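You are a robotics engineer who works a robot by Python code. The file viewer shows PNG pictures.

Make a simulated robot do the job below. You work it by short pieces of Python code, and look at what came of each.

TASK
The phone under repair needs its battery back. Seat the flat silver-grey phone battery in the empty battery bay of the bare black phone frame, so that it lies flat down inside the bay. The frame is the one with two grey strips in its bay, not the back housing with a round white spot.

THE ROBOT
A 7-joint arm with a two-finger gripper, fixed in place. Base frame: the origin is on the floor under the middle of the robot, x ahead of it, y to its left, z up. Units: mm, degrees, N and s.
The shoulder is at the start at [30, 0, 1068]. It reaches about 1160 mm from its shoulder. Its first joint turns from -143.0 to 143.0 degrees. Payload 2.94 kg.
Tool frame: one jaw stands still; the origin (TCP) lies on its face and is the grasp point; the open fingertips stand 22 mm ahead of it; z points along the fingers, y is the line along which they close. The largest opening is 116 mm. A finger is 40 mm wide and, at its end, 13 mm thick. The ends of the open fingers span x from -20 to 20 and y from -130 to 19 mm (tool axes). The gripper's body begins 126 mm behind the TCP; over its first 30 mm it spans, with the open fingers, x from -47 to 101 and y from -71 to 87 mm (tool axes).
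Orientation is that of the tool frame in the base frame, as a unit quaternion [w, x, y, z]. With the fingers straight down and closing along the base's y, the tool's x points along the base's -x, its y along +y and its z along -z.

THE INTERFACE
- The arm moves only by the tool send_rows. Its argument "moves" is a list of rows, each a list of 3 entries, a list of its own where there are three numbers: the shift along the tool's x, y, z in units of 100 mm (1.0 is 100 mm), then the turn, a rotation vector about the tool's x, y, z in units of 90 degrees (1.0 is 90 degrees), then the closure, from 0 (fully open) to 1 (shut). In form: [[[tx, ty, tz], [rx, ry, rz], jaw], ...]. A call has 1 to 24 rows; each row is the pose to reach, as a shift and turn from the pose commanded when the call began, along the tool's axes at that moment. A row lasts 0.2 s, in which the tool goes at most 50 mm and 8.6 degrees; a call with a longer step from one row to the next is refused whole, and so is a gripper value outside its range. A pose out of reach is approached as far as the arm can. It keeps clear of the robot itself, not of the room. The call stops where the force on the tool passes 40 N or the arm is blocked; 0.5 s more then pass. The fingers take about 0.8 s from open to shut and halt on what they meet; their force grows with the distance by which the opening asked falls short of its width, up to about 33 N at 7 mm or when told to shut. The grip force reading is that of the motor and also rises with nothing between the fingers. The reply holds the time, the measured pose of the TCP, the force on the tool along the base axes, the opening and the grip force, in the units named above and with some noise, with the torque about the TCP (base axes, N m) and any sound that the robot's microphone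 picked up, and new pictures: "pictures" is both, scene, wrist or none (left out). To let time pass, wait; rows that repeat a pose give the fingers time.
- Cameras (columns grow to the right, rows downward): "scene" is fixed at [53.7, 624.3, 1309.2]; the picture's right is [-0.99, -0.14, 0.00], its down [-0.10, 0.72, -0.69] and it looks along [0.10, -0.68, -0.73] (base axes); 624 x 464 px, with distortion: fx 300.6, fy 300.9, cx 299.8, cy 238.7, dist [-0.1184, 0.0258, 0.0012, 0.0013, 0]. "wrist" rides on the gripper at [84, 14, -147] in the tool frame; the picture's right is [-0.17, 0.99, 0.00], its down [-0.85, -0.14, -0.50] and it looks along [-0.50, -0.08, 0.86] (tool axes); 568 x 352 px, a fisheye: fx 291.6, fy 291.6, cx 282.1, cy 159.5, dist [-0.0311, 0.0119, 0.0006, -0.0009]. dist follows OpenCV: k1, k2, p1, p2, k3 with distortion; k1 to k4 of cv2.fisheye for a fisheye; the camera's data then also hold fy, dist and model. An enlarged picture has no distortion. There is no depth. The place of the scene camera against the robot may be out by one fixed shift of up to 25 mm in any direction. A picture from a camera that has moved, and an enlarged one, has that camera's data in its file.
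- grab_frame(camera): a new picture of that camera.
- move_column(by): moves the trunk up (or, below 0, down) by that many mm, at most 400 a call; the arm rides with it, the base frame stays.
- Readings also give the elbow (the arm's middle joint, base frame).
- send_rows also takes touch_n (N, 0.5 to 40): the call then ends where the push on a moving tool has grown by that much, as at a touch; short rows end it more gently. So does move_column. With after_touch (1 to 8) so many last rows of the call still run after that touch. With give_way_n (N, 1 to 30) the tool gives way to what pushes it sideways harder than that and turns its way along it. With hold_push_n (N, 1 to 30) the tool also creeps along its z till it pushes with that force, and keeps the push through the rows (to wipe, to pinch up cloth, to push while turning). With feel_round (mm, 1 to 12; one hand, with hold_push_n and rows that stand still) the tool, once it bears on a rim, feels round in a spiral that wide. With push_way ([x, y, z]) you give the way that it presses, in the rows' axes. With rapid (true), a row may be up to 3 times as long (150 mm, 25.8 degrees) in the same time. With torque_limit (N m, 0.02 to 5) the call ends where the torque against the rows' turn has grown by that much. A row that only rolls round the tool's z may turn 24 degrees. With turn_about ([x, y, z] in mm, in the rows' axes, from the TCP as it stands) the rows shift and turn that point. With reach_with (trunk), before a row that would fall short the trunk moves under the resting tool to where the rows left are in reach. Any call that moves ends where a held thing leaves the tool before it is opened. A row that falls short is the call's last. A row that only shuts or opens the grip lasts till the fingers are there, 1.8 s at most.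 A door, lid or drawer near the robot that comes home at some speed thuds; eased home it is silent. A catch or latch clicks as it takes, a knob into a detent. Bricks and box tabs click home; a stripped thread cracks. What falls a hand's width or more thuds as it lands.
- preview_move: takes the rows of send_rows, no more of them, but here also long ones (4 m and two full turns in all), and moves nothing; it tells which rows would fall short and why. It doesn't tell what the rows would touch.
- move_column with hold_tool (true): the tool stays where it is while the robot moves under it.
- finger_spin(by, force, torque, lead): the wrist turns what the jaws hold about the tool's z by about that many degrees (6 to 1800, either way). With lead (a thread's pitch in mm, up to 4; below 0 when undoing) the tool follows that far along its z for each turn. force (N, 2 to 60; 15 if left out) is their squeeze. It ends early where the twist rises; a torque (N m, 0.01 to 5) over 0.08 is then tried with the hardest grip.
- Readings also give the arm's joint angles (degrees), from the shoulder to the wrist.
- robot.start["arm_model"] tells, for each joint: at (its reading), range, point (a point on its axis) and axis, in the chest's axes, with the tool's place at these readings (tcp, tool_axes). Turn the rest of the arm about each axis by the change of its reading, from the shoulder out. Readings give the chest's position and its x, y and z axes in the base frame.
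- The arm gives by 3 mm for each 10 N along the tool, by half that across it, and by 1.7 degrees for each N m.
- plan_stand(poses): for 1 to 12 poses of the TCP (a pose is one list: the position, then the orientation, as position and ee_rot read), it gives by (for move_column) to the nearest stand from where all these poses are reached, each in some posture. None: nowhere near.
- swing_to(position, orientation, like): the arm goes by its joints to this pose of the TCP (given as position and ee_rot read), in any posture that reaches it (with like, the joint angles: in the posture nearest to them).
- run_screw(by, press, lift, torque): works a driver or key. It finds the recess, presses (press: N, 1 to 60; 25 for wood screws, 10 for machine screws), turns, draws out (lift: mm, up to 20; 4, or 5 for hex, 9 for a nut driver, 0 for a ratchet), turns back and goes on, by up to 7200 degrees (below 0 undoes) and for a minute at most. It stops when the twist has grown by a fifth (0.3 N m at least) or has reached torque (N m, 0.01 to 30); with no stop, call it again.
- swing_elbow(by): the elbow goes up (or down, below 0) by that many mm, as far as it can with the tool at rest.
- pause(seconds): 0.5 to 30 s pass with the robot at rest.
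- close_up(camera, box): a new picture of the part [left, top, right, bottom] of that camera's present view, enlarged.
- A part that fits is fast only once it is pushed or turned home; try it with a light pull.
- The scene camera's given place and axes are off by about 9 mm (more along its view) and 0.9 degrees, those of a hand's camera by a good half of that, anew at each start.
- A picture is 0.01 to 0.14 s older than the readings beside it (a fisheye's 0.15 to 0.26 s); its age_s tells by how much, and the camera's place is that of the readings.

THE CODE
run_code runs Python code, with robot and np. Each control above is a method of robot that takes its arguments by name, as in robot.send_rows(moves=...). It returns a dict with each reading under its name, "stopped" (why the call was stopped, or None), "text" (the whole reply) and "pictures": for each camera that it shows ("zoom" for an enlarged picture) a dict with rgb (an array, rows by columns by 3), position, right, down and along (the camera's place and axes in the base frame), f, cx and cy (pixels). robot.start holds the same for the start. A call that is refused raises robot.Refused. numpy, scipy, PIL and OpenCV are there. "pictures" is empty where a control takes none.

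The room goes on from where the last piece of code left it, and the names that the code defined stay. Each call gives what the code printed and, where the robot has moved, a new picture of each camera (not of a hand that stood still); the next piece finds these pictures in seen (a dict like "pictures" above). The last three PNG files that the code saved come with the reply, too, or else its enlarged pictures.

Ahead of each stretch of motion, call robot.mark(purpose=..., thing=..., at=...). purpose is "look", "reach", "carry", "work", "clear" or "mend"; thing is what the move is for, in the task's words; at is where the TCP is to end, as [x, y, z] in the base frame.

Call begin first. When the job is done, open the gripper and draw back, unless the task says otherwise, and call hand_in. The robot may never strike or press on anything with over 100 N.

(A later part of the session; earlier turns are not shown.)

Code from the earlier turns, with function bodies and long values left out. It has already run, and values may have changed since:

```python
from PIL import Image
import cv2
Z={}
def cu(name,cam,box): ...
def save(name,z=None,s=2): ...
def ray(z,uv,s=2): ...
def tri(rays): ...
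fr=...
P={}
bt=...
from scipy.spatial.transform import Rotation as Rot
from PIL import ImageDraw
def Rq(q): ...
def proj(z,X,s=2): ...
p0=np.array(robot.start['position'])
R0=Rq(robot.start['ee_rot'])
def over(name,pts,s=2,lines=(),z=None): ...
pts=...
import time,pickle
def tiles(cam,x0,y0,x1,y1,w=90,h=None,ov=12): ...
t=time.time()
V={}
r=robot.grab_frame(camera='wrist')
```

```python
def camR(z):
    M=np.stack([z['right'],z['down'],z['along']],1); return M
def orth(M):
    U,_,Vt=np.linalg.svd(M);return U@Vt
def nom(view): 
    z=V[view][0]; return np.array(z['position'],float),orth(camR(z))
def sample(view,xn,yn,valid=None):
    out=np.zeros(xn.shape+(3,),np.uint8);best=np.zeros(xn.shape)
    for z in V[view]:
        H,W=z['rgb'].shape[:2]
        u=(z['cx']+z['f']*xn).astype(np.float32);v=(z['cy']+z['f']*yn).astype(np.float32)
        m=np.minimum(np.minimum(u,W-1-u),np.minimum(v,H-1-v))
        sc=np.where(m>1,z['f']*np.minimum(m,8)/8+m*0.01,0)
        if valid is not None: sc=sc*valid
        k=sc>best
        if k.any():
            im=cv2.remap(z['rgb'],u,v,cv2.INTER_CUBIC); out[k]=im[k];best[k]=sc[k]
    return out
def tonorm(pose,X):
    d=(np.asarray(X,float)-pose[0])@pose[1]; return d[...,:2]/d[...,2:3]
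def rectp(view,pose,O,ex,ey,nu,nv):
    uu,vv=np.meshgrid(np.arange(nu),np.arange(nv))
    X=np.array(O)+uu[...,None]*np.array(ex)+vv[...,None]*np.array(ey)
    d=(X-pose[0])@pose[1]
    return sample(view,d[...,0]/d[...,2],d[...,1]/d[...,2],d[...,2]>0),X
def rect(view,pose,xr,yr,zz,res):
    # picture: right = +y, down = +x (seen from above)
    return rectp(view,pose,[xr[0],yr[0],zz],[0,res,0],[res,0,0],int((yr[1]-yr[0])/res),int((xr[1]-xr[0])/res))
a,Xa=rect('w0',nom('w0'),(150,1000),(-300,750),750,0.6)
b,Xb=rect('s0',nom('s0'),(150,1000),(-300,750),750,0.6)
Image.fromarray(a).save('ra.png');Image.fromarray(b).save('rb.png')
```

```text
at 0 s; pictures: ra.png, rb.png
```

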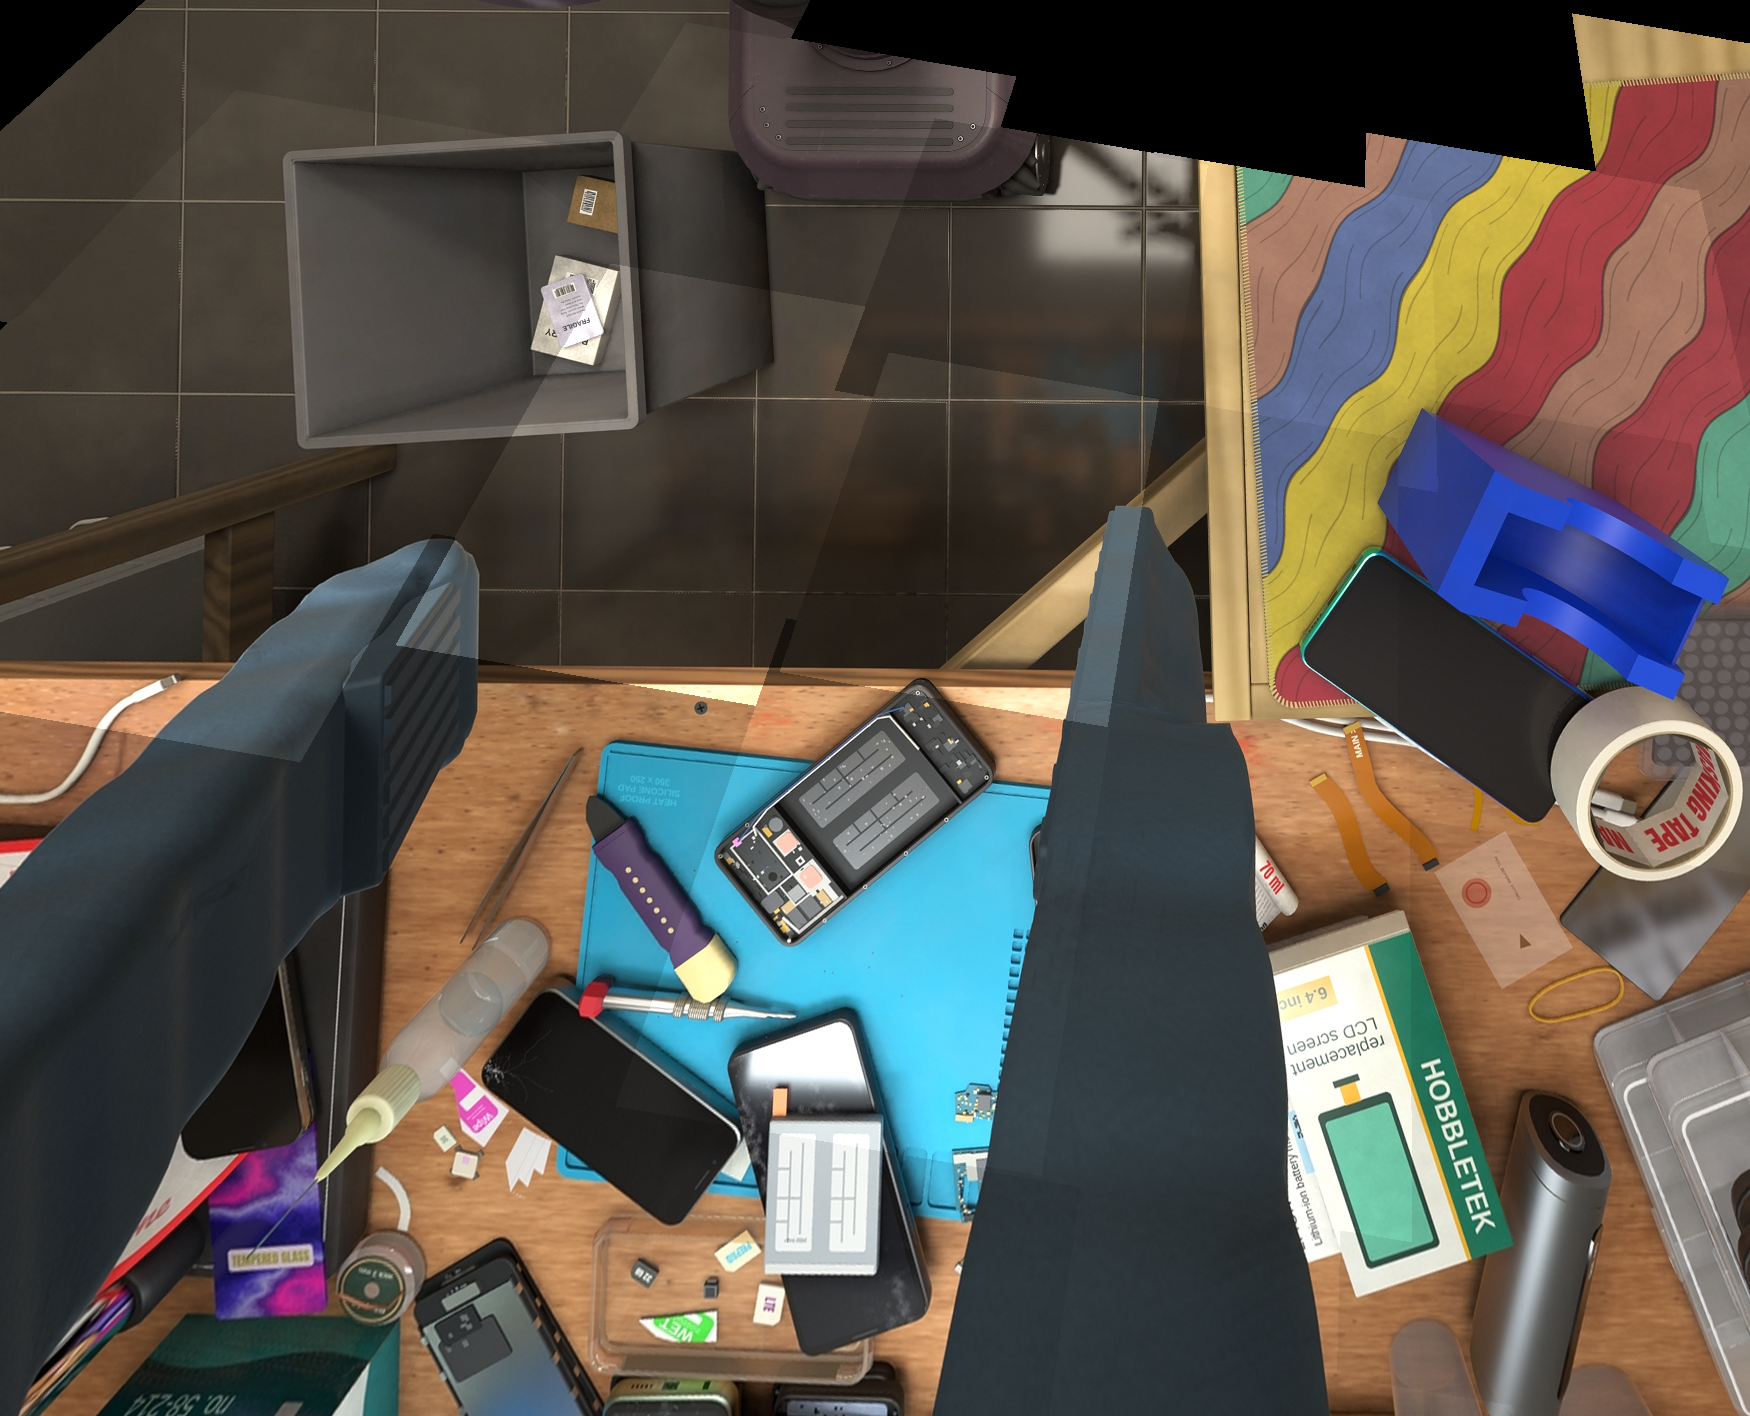

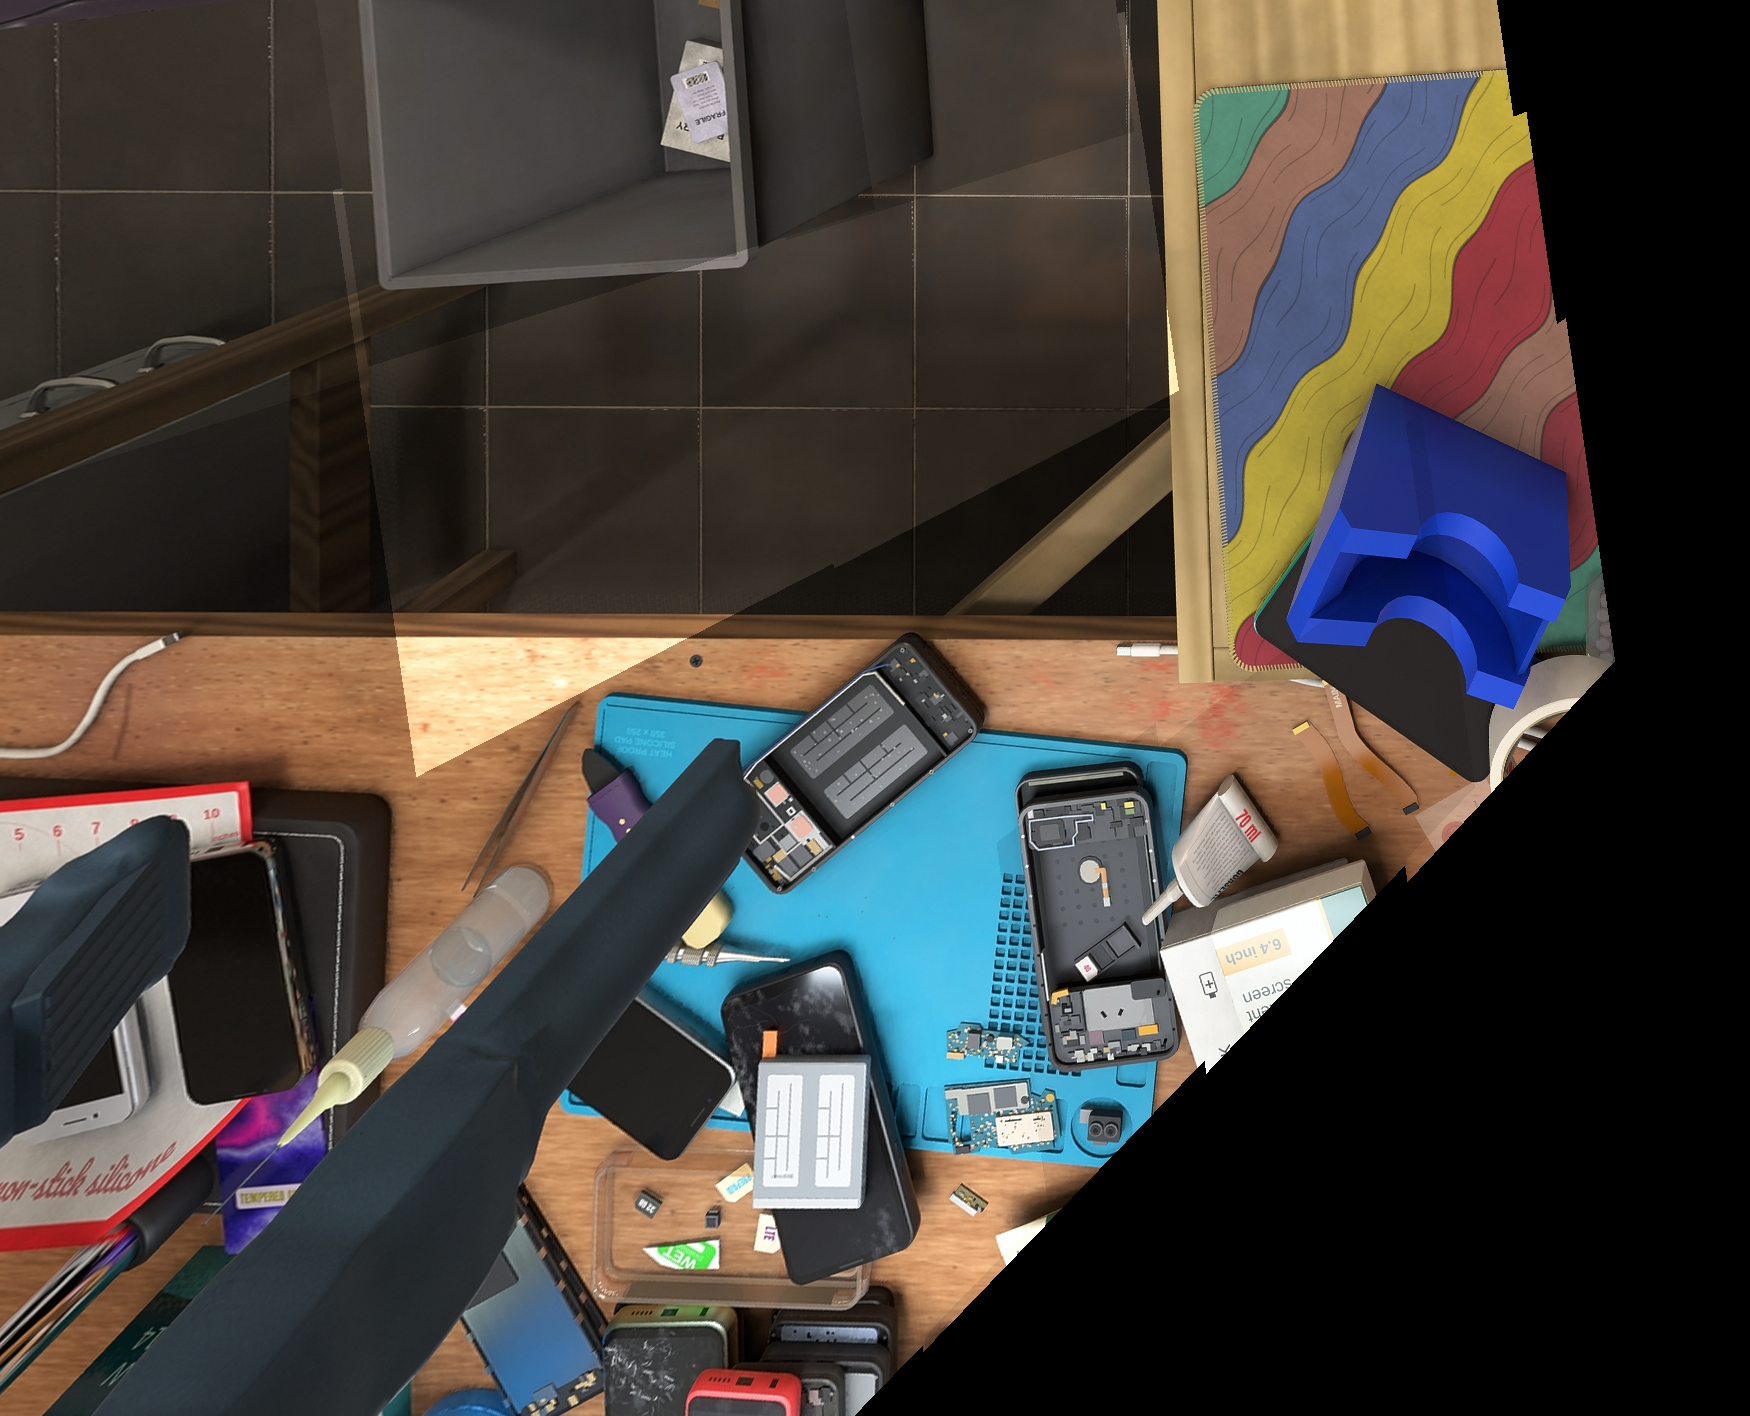

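```python
from scipy.optimize import least_squares
sift=cv2.SIFT_create(nfeatures=0,contrastThreshold=0.02)
def gray(a):
    g=cv2.cvtColor(a,cv2.COLOR_RGB2GRAY);return g
def match(v1,p1,v2,p2,xr,yr,zz,res,maxd=80,ratio=0.75):
    a,X=rect(v1,p1,xr,yr,zz,res);b,_=rect(v2,p2,xr,yr,zz,res)
    ka,da=sift.detectAndCompute(gray(a),None);kb,db=sift.detectAndCompute(gray(b),None)
    ms=cv2.BFMatcher().knnMatch(da,db,k=2);out=[]
    for m,n in ms:
        if m.distance<ratio*n.distance:
            A=ka[m.queryIdx];B=kb[m.trainIdx]
            if A.size>14 or abs((A.angle-B.angle+180)%360-180)>20: continue
            pa=np.array(A.pt)-0.25;pb=np.array(B.pt)-0.25
            if np.linalg.norm(pa-pb)*res>maxd: continue
            Xa=np.array([xr[0]+pa[1]*res,yr[0]+pa[0]*res,zz]);Xb=np.array([xr[0]+pb[1]*res,yr[0]+pb[0]*res,zz])
            out.append(np.r_[tonorm(p1,Xa),tonorm(p2,Xb)])
    return np.unique(np.array(out).reshape(-1,4),axis=0)
M1=match('w0',nom('w0'),'s0',nom('s0'),(150,1050),(-400,750),760,0.5)
M2=match('w0',nom('w0'),'s0',nom('s0'),(0,700),(-700,400),120,1.2,maxd=120)
print(len(M1),len(M2))
def rays_of(pose,n):
    d=np.c_[n,np.ones(len(n))]@pose[1].T;return d/np.linalg.norm(d,axis=1,keepdims=True)
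def tri2(p1,n1,p2,n2):
    d1=rays_of(p1,n1);d2=rays_of(p2,n2);w=p1[0]-p2[0]
    b=(d1*d2).sum(1);d=d1@w;e=d2@w
    s=(b*e-d)/(1-b*b);t=(e-b*d)/(1-b*b)
    A=p1[0]+s[:,None]*d1;B=p2[0]+t[:,None]*d2
    n=np.cross(d1,d2);n/=np.linalg.norm(n,axis=1,keepdims=True)
    wgt=(t**2/(s**2+t**2))[:,None]
    return A*wgt+B*(1-wgt),((A-B)*n).sum(1)/np.hypot(s,t)
def adj(pose,x): return pose[0]+x[:3],Rot.from_rotvec(np.radians(x[3:6])).as_matrix()@pose[1]
M=np.r_[M1,M2]
def f(x):
    X,e=tri2(nom('w0'),M[:,:2],adj(nom('s0'),x),M[:,2:])
    return np.r_[e/0.0003,x[:3]/15,x[3:]/0.9]
x=np.zeros(6)
for fs in (30,5,1): x=least_squares(f,x,loss='cauchy',f_scale=fs).x
X,e=tri2(nom('w0'),M[:,:2],adj(nom('s0'),x),M[:,2:]);print(x,np.median(abs(e))*1000,(abs(e)<0.0008).sum(),(abs(e[len(M1):])<0.0008).sum())
Mw0s0=M[abs(e)<0.0008]
cu('s_up','scene',[0,0,200,150]);save('s_up')
cu('w_far','wrist',[60,270,300,352]);save('w_far')
```

```text
771 38
[16.57  6.27  2.62  0.17 -0.85 -0.14] 0.07262482525532767 738 28
at 0 s; pictures: s_up.png, w_far.png
```

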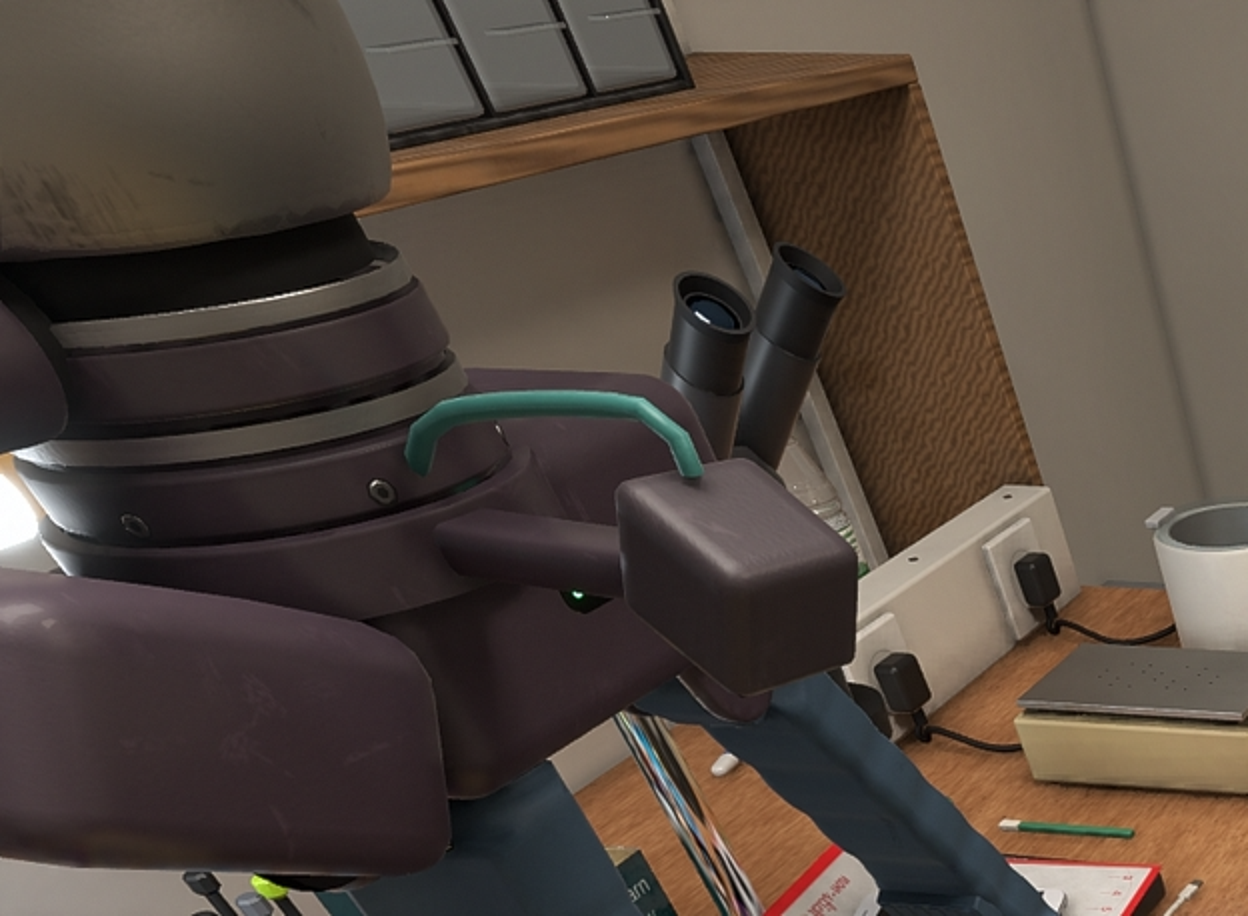

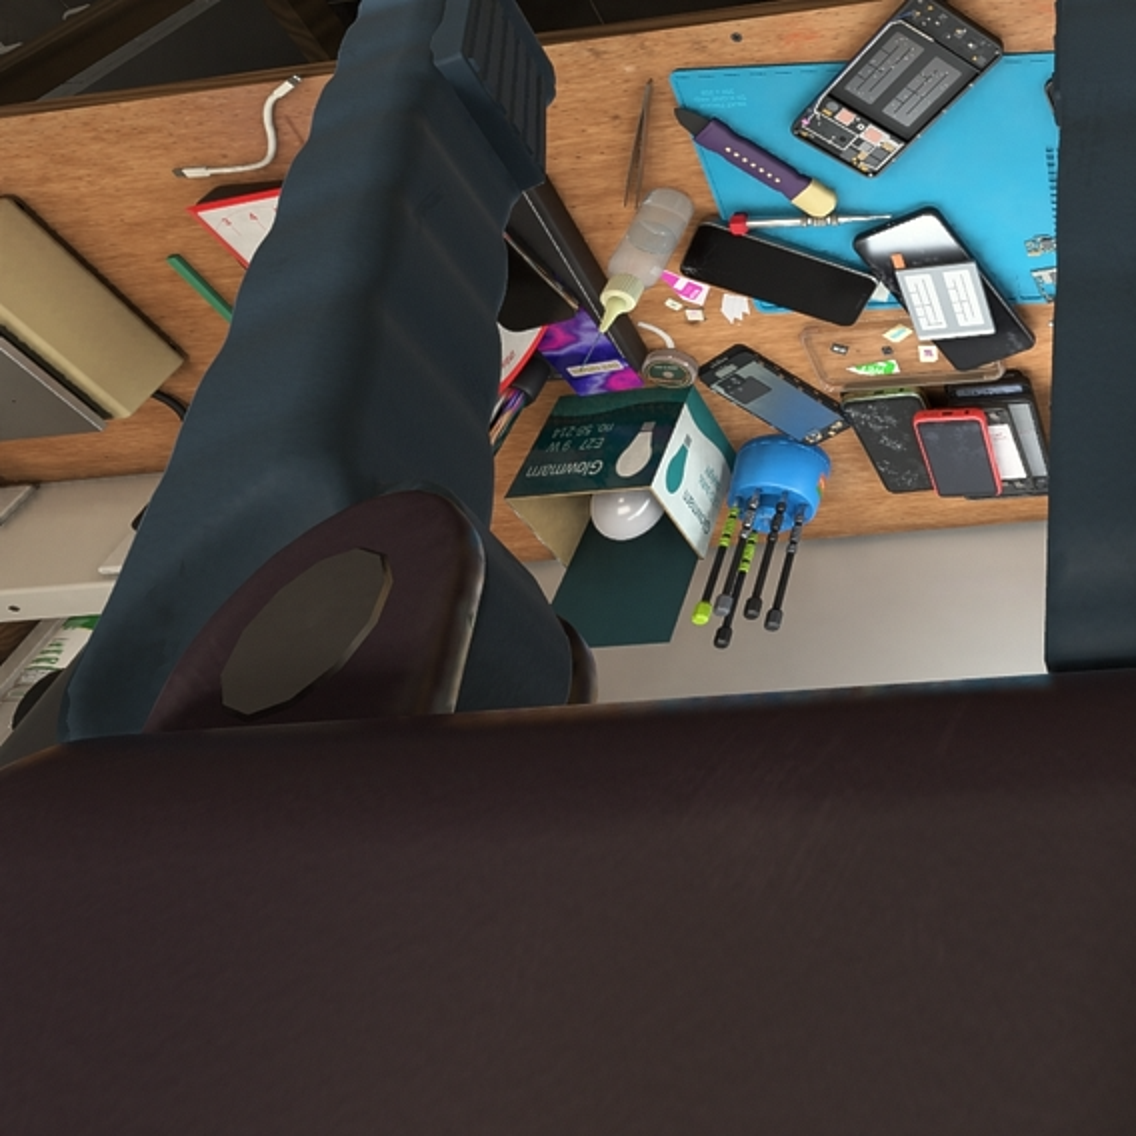

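```python
POSE={'w0':nom('w0'),'s0':adj(nom('s0'),x)}
def nrm(z,uv,s=2):
    return np.array([((uv[0]+0.5)/s-0.5-z['cx'])/z['f'],((uv[1]+0.5)/s-0.5-z['cy'])/z['f']])
def T(zs,a,zw,b,ps='s0',pw='w0',ss=2,sw=2):
    X,e=tri2(POSE[ps],nrm(Z[zs],a,ss)[None],POSE[pw],nrm(Z[zw],b,sw)[None]);return X[0],e[0]*1000
for k,(a,b) in fr.items():
    P[k],e=T('s_fr',a,'w_fr',b);print(k,P[k],round(e,2))
for k,(a,b) in bt.items():
    P[k],e=T('s_bat',a,'w_bat',b);print(k,P[k],round(e,2))
for a,b in [('b1','b2'),('b2','b3'),('b3','b4'),('b4','b1'),('A','B'),('B','G')]: print(a,b,np.linalg.norm(P[a]-P[b]))
X,e=T('s_f1',(918,748),'w_f1b',(402,390));print('fixed tip',R0.T@(X-p0),e)
X,e=T('s_f2',(345,452),'w_f2',(607,452),sw=1.5);print('pad top far',R0.T@(X-p0),e)
X,e=T('s_f2',(675,474),'w_f2',(512,311),sw=1.5);print('pad top near',R0.T@(X-p0),e)
X,e=T('s_f2',(874,660),'w_f2',(526,222),sw=1.5);print('pad bottom near',R0.T@(X-p0),e)
def onplane(pose,n,p,nn):
    d=rays_of(pose,np.atleast_2d(n));t=((np.array(p)-pose[0])@nn)/(d@nn);return (pose[0]+t[:,None]*d).squeeze()
print('wall foot',onplane(POSE['w0'],nrm(Z['w_far'],(950,530)),[0,0,750],np.array([0,0,1.])))
for uv in [(912,58),(917,82),(390,150),(360,215),(1040,480),(10,510)]:
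    print(uv,[onplane(POSE['s0'],nrm(Z['s_up'],uv),[xx,0,0],np.array([1.,0,0])) for xx in (900,1000,1100)])
print(robot.plan_stand(poses=[[835,225,800,0,0,1,0],[650,250,930,0,0,1,0]])['text'])
```

```text
A [551.11 257.76 772.57] -0.33
B [598.31 297.47 773.72] -0.36
C [622.48 274.54 773.67] -0.14
D [641.8  251.36 773.49] -0.47
E [660.64 228.37 773.82] -0.2
F [679.45 205.43 774.09] -0.28
G [690.31 185.57 774.75] -0.18
m1 [715.81 202.09 766.65] -0.39
m2 [716.49 206.9  766.84] -0.25
m3 [712.78 228.1  767.34] -0.18
m4 [705.18 229.92 766.62] -0.17
wire [582.06 259.01 773.82] -0.51
l1 [642.79 224.48 770.47] -0.57
l2 [640.5  216.03 769.2 ] -0.13
l3 [620.68 203.66 768.25] -0.48
l4 [616.24 196.77 769.78] -0.58
l5 [586.12 233.82 768.53] -0.33
l6 [609.96 253.43 768.81] -0.35
sq [648.5  189.78 770.71] -0.36
b1 [861.79 178.12 787.  ] -0.19
b2 [782.74 179.39 782.63] -0.58
b3 [779.04 242.64 785.95] -1.18
b4 [859.07 240.46 789.1 ] -0.13
t1 [767.45 180.02 780.6 ] -0.17
t2 [768.26 187.19 779.79] -0.51
b1 b2 79.18075385016964
b2 b3 63.44936466061177
b3 b4 80.12262421050713
b4 b1 62.440266693360996
A B 61.6920491318801
B G 144.86895112402635
fixed tip [12.53  0.86 22.8 ] -0.6531231121780987
pad top far [ -17.34 -100.65  -35.51] -0.04600734100520752
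pad top near [  11.06 -102.01  -34.39] -0.5092802966612119
pad bottom near [  11.92 -116.53   -8.03] 0.05581145570319444
wall foot [1230.32  108.41  750.  ]
(912, 58) [array([ 900.  , -763.28, 1188.47]), array([1000.  , -931.27, 1173.6 ]), array([ 1100.  , -1099.26,  1158.74])]
(917, 82) [array([ 900.  , -759.72, 1174.92]), array([1000.  , -927.28, 1158.42]), array([ 1100.  , -1094.84,  1141.92])]
(390, 150) [array([ 900.  , -246.2 , 1199.04]), array([1000.  , -351.87, 1185.44]), array([1100.  , -457.54, 1171.85])]
(360, 215) [array([ 900.  , -207.11, 1178.04]), array([1000.  , -308.07, 1161.92]), array([1100.  , -409.02, 1145.8 ])]
(1040, 480) [array([ 900.  , -754.98,  903.43]), array([1000.  , -921.97,  854.21]), array([ 1100.  , -1088.96,   804.99])]
(10, 510) [array([ 900.  ,   43.16, 1115.66]), array([1000.  ,  -27.63, 1092.01]), array([1100.  ,  -98.43, 1068.37])]
by: None
at 0 s; pictures: scene, wrist
```

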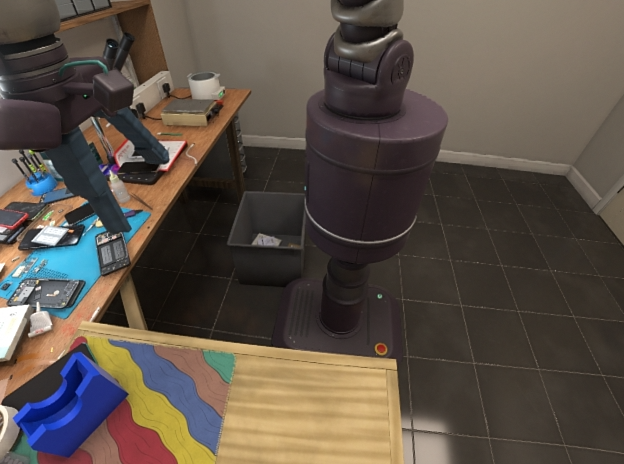

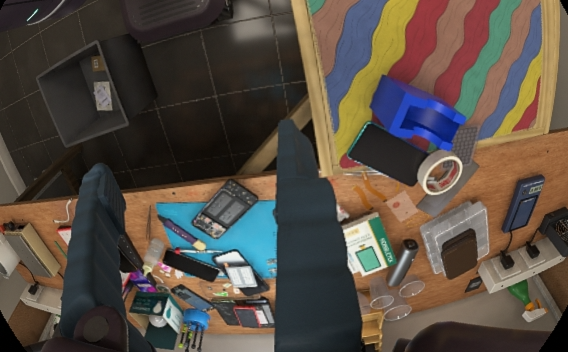

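```python
for p in ([820,245,805],[650,250,930],[780,245,805],[750,245,805],[620,240,800]):
    print(p,robot.plan_stand(poses=[p+[0,0,1,0]])['text'])
    print(robot.preview_move(moves=[[list(R0.T@(np.array(p)-p0)/100),[0,0,0],0]])['text'])
```

```text
[820, 245, 805] by: None
would fall short: row 1 (row 1: the arm can't take that pose from this posture; short by 129.0 mm and 0.0 degrees; no clear posture reaches the last pose from here; it does with the tool turned by [21.0, -21.0, 0.0] degrees about the base axes; with reach_with the robot looks for a place from which the rows are in reach)
[650, 250, 930] by: 0.0
every row is in reach
[780, 245, 805] by: None
would fall short: row 1 (row 1: the arm can't take that pose from this posture; short by 80.0 mm and 0.0 degrees; no clear posture reaches the last pose from here; it does with the tool turned by [11.0, -11.0, 0.0] degrees about the base axes; with reach_with the robot looks for a place from which the rows are in reach)
[750, 245, 805] by: None
would fall short: row 1 (row 1: the arm can't take that pose from this posture; short by 43.0 mm and 0.0 degrees; no clear posture reaches the last pose from here; it does with the tool turned by [11.0, -11.0, 0.0] degrees about the base axes; with reach_with the robot looks for a place from which the rows are in reach)
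[620, 240, 800] by: 0.0
every row is in reach
at 0 s; pictures: scene, wrist
```

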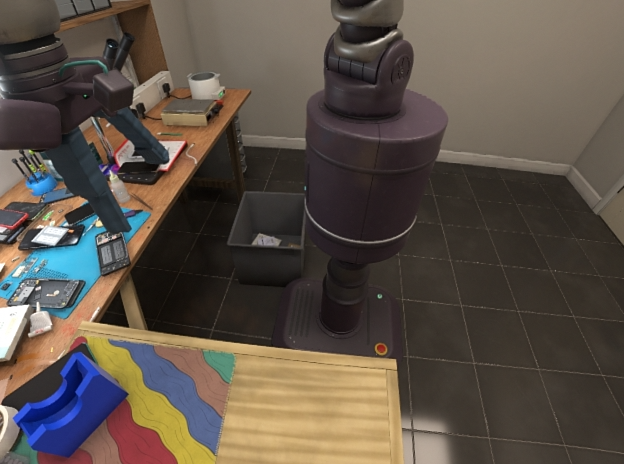

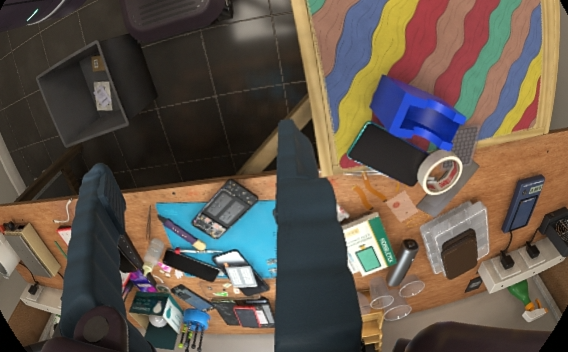

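```python
def quat(R):
    q=Rot.from_matrix(R).as_quat();return [float(q[3]),float(q[0]),float(q[1]),float(q[2])]
def RX(a):return Rot.from_euler('x',a,degrees=True).as_matrix()
def RY(a):return Rot.from_euler('y',a,degrees=True).as_matrix()
def RZ(a):return Rot.from_euler('z',a,degrees=True).as_matrix()
def row(pc,Rc,p,R,jaw):
    return [[float(v) for v in Rc.T@(np.array(p)-pc)/100],[float(v) for v in np.degrees(Rot.from_matrix(Rc.T@R).as_rotvec())/90],float(jaw)]
for tilt in (14,17,20,23,26,30):
    R=RX(6)@RY(-tilt)@R0
    p=np.array([820,243,783])-R@np.array([10,0,22])
    print(tilt,p,robot.plan_stand(poses=[list(map(float,p))+quat(R)])['text'],'|',robot.preview_move(moves=[row(p0,R0,p,R,0)])['text'][:330])
for xx in (18,24,30):
    print('hinge',R0.T@(onplane(POSE['w0'],nrm(Z['w_far'],(305,630)),p0+R0@np.array([xx,0,0]),R0[:,0])-p0))
cu('s_lamp','scene',[0,70,50,110]);save('s_lamp',s=1)
```

```text
14 [824.38 240.52 806.64] by: None | would fall short: row 1 (row 1: the arm can't take that pose from this posture; short by 33.0 mm and 1.0 degrees; no clear posture reaches the last pose from here; it does with the tool turned by [10.0, -11.0, 1.0] degrees about the base axes; with reach_with the robot looks for a place from which the rows are in reach)
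17 [823.13 240.5  806.83] by: -100.0 | would fall short: row 1 (row 1: joint 2 at its end (1 is at the shoulder); short by 11.0 mm and 0.0 degrees; the last pose is in reach with the trunk moved by -100.0 mm; with reach_with the robot looks for a place from which the rows are in reach)
20 [821.87 240.48 806.96] by: 0.0 | every row is in reach
23 [820.61 240.47 807.03] by: 0.0 | every row is in reach
26 [819.34 240.47 807.02] by: 0.0 | every row is in reach
30 [817.66 240.49 806.92] by: 0.0 | every row is in reach
hinge [  18.    -52.91 -120.31]
hinge [  24.    -46.65 -122.94]
hinge [  30.    -40.38 -125.56]
at 0 s; pictures: scene, wrist, s_lamp.png
```

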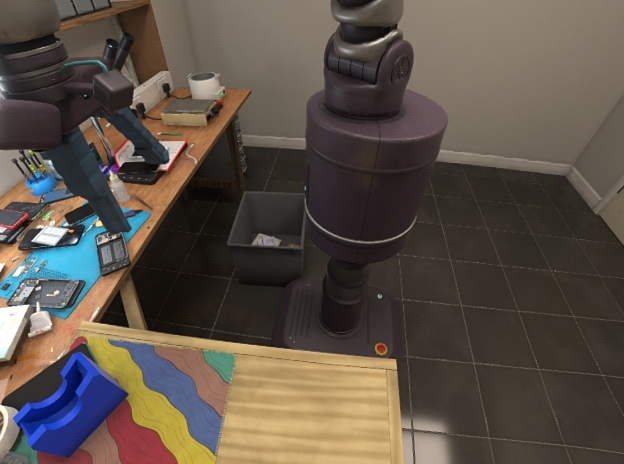

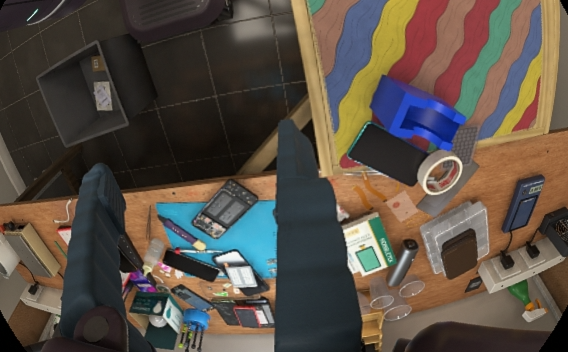

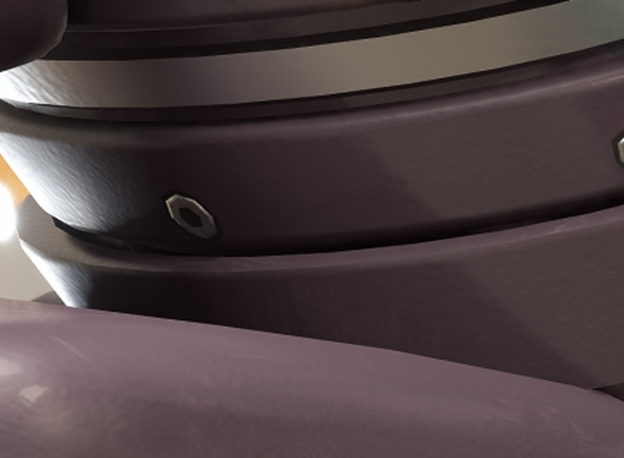

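```python
V['s0']+= [Z['s_bat'],Z['s_fr'],Z['s_f1'],Z['s_f2']]; V['w0']+=[Z['w_bat'],Z['w_fr'],Z['w_f1b']]
from scipy.spatial.transform import Slerp
S={'pc':p0.copy(),'Rc':R0.copy(),'jaw':0.0}
RD={'w0':robot.start}
def go(p,R,jaw=None,n=None,ease=True,**kw):
    pc,Rc=S['pc'],S['Rc'];p=np.array(p,float);jaw=S['jaw'] if jaw is None else jaw
    ang=np.degrees(Rot.from_matrix(Rc.T@R).magnitude());d=np.linalg.norm(p-pc)
    n=n or int(max(2,np.ceil(1.5*d/44),np.ceil(1.5*ang/8)))
    sl=Slerp([0,1],Rot.from_matrix([Rc,R]));rows=[]
    for i in range(1,n+1):
        t=i/n;s=t*t*(3-2*t) if ease else t
        rows.append(row(pc,Rc,pc+s*(p-pc),sl(min(s,1)).as_matrix(),S['jaw']+t*(jaw-S['jaw'])))
    r=robot.send_rows(moves=rows,**kw)
    S.update(pc=p,Rc=R,jaw=jaw,r=r);print(r['text']);return r
Rm=RX(3)@RY(-11)@R0
robot.mark(purpose='reach',thing='phone battery',at=[585,305,935])
RD['w1']=go([585,305,935],Rm,jaw=0.37)
```

```text
t: 3.3
position: [583.9, 303.9, 936.9]
ee_rot: [0.094, 0.001, 0.995, 0.023]
ft_force: [0.5, -0.5, -0.2]
wrist_torque: [-0.01, 0.0, 0.05]
opening: 72.9
gripper_force: 0.1
joint angles: [-34.1, 17.1, 3.6, 19.8, -11.5, 12.9, 36.4]
elbow: [393.5, 205.1, 1397.1]
joints allow a turn about the tool's z of: [140.0, -210.0]
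trunk travel left (down, up): [-246.0, 244.0]
chest position: [1.5, 0.5, 1152.6]
chest axes: [[1.0, 0.0, -0.0019], [0.0, 1.0, -0.0012], [0.0019, 0.0012, 1.0]]
at 3 s; pictures: scene, wrist
```

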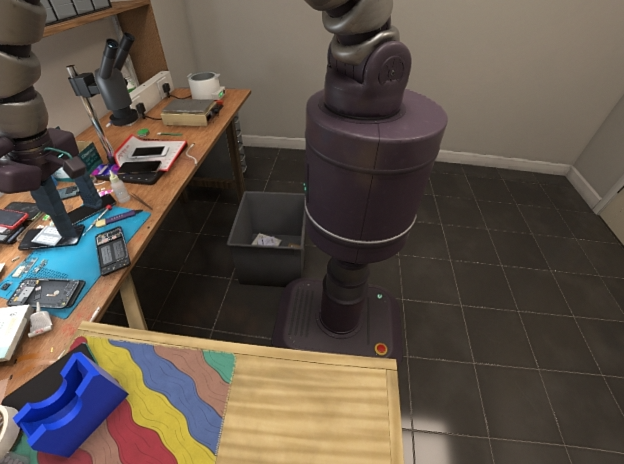

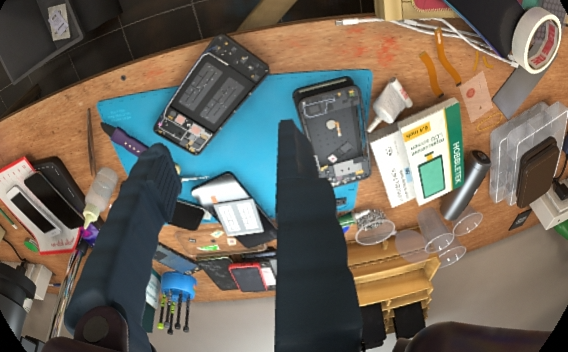

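```python
V['w1']=tiles('wrist',40,0,500,310,w=110)
cu('w1_fr','wrist',[150,30,275,158]);cu('w1_bat','wrist',[195,170,280,250]);cu('w1_f2','wrist',[120,130,195,210]);cu('w1_f1','wrist',[255,100,325,170])
V['w1']+=[Z[k] for k in('w1_fr','w1_bat','w1_f2','w1_f1')]
cu('s1_f','scene',[50,185,125,250]);cu('s1_fr','scene',[80,222,155,280]);cu('s1_up','scene',[0,0,130,130])
V['s1']=[Z['s1_f'],Z['s1_fr']]
save('w1_fr');save('w1_f2');save('s1_f')
```

```text
at 3 s; pictures: w1_fr.png, w1_f2.png, s1_f.png
```

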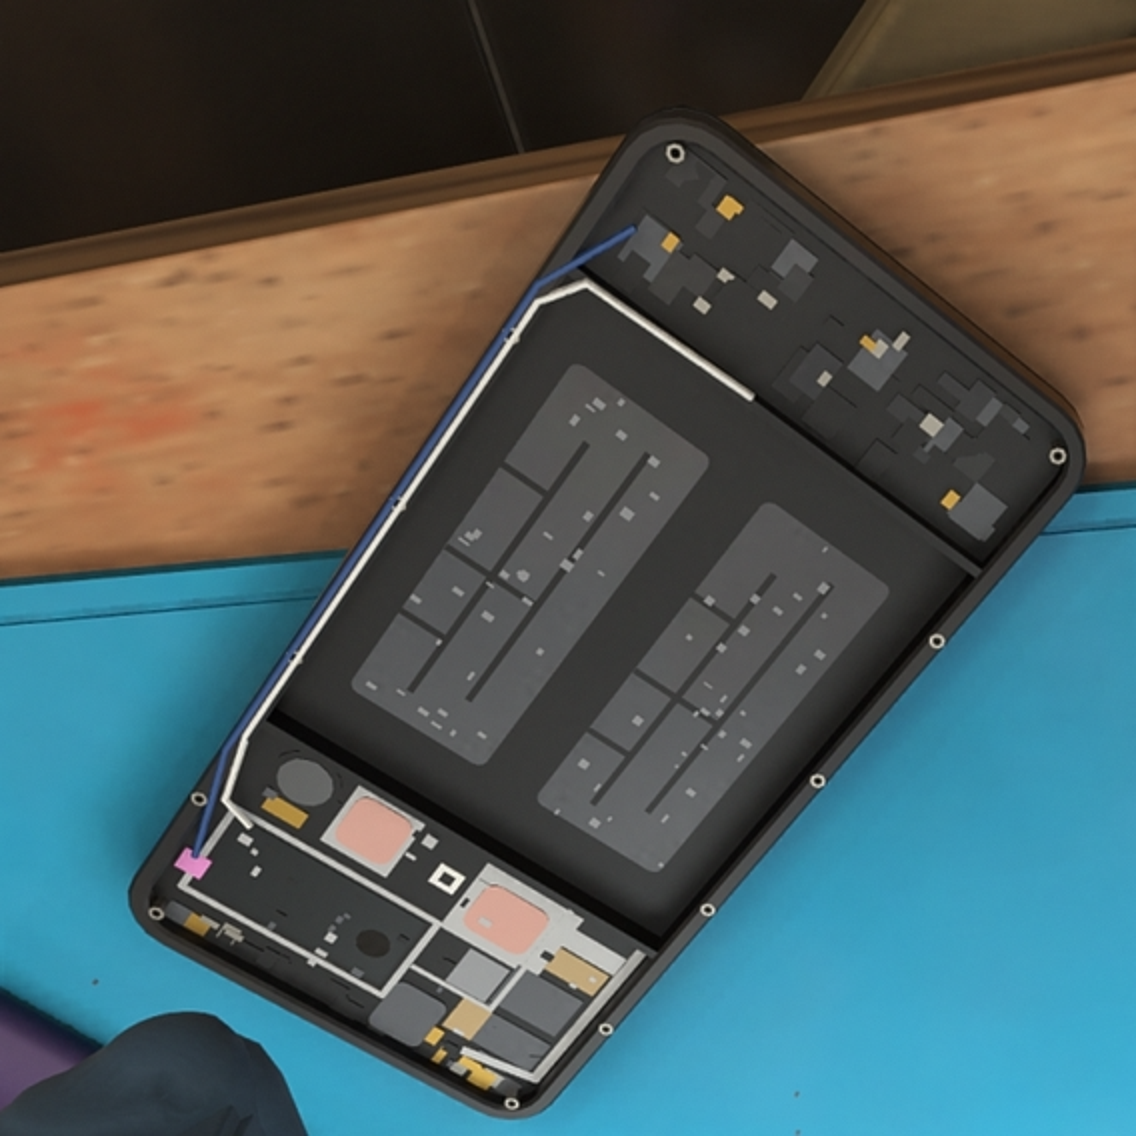

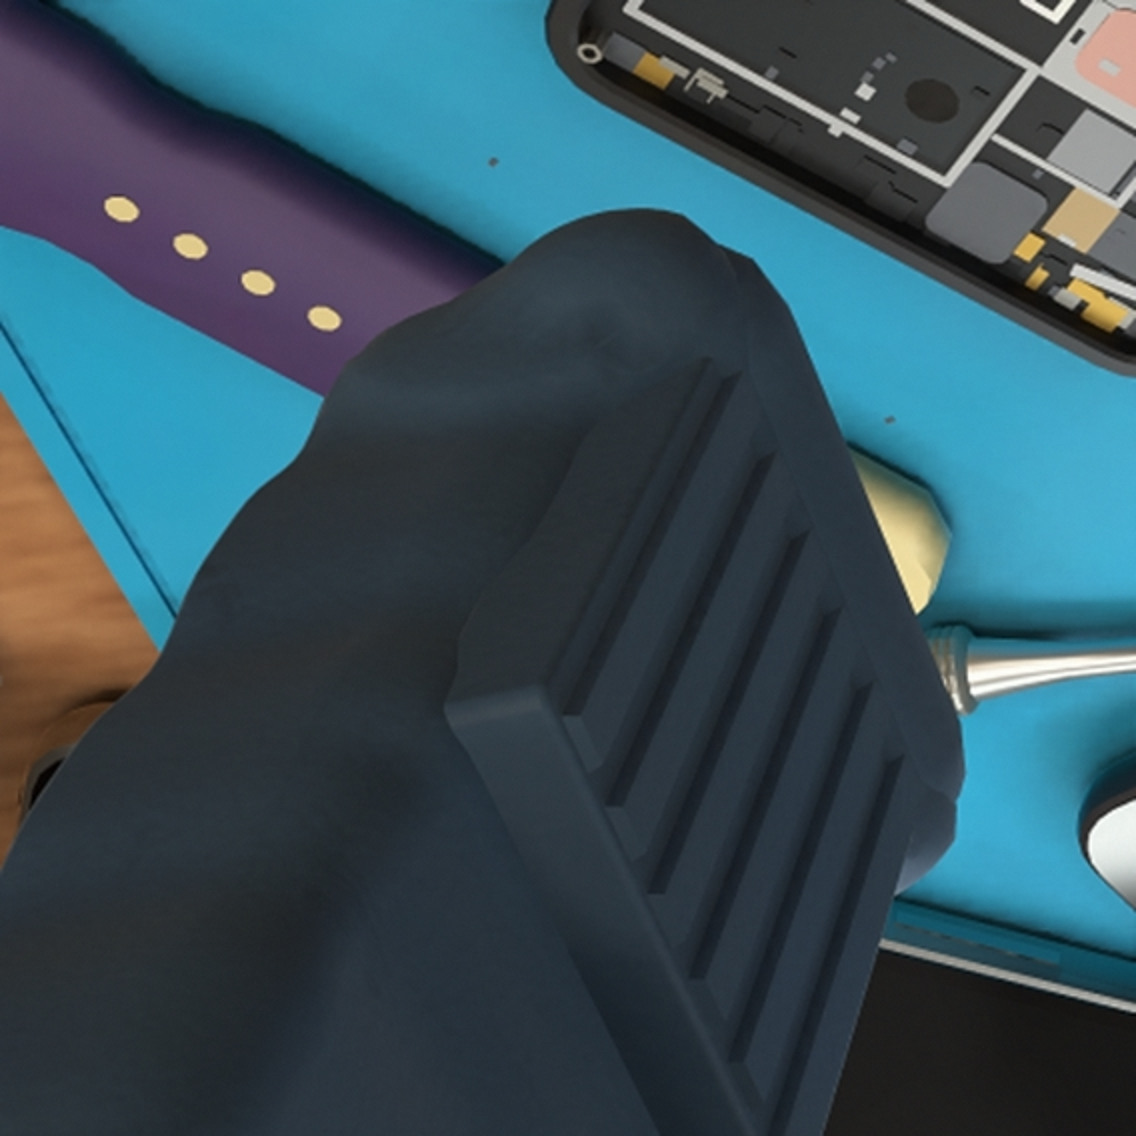

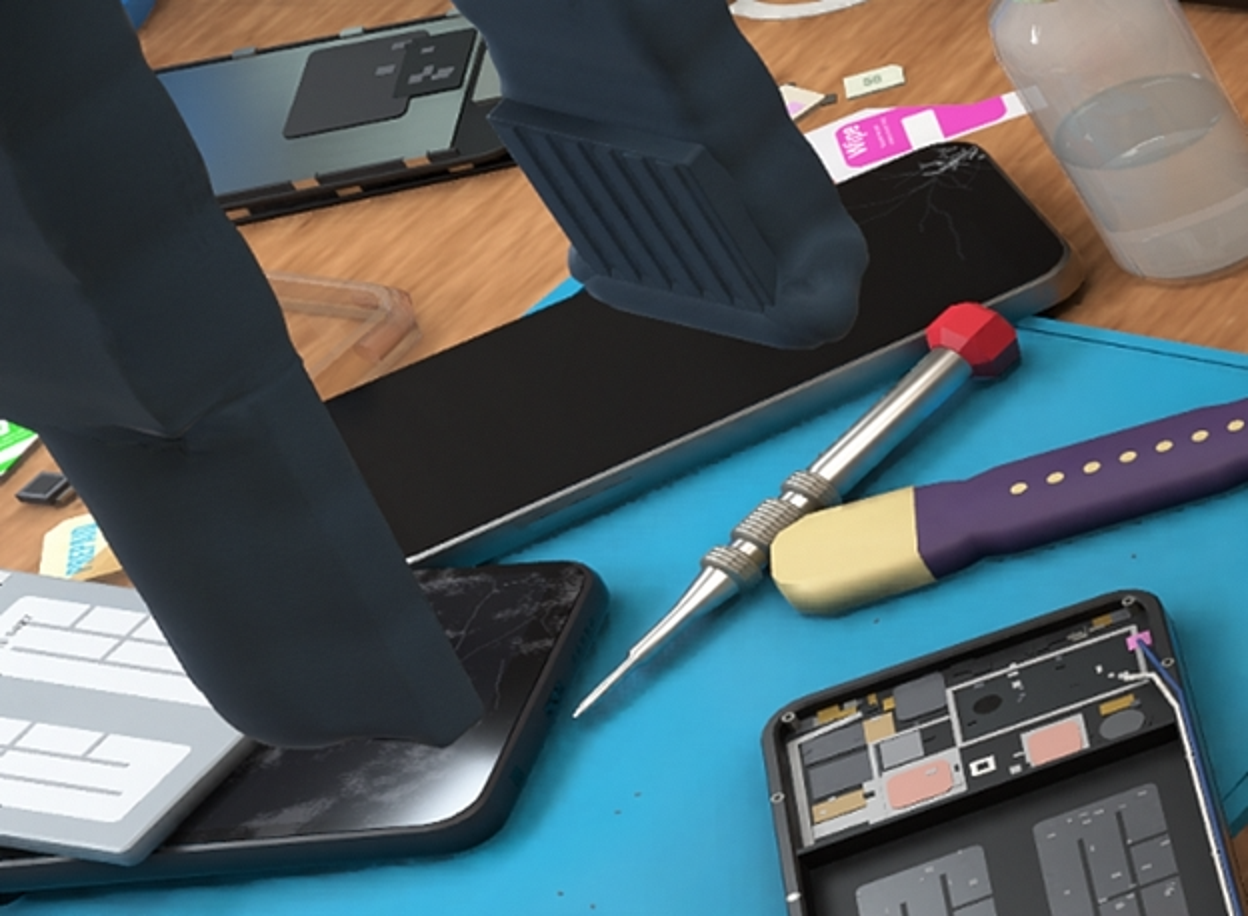

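```python
save('w1_bat');save('s1_up');cu('w1_h','wrist',[70,290,140,352]);save('w1_h')
```

```text
at 3 s; pictures: w1_bat.png, s1_up.png, w1_h.png
```

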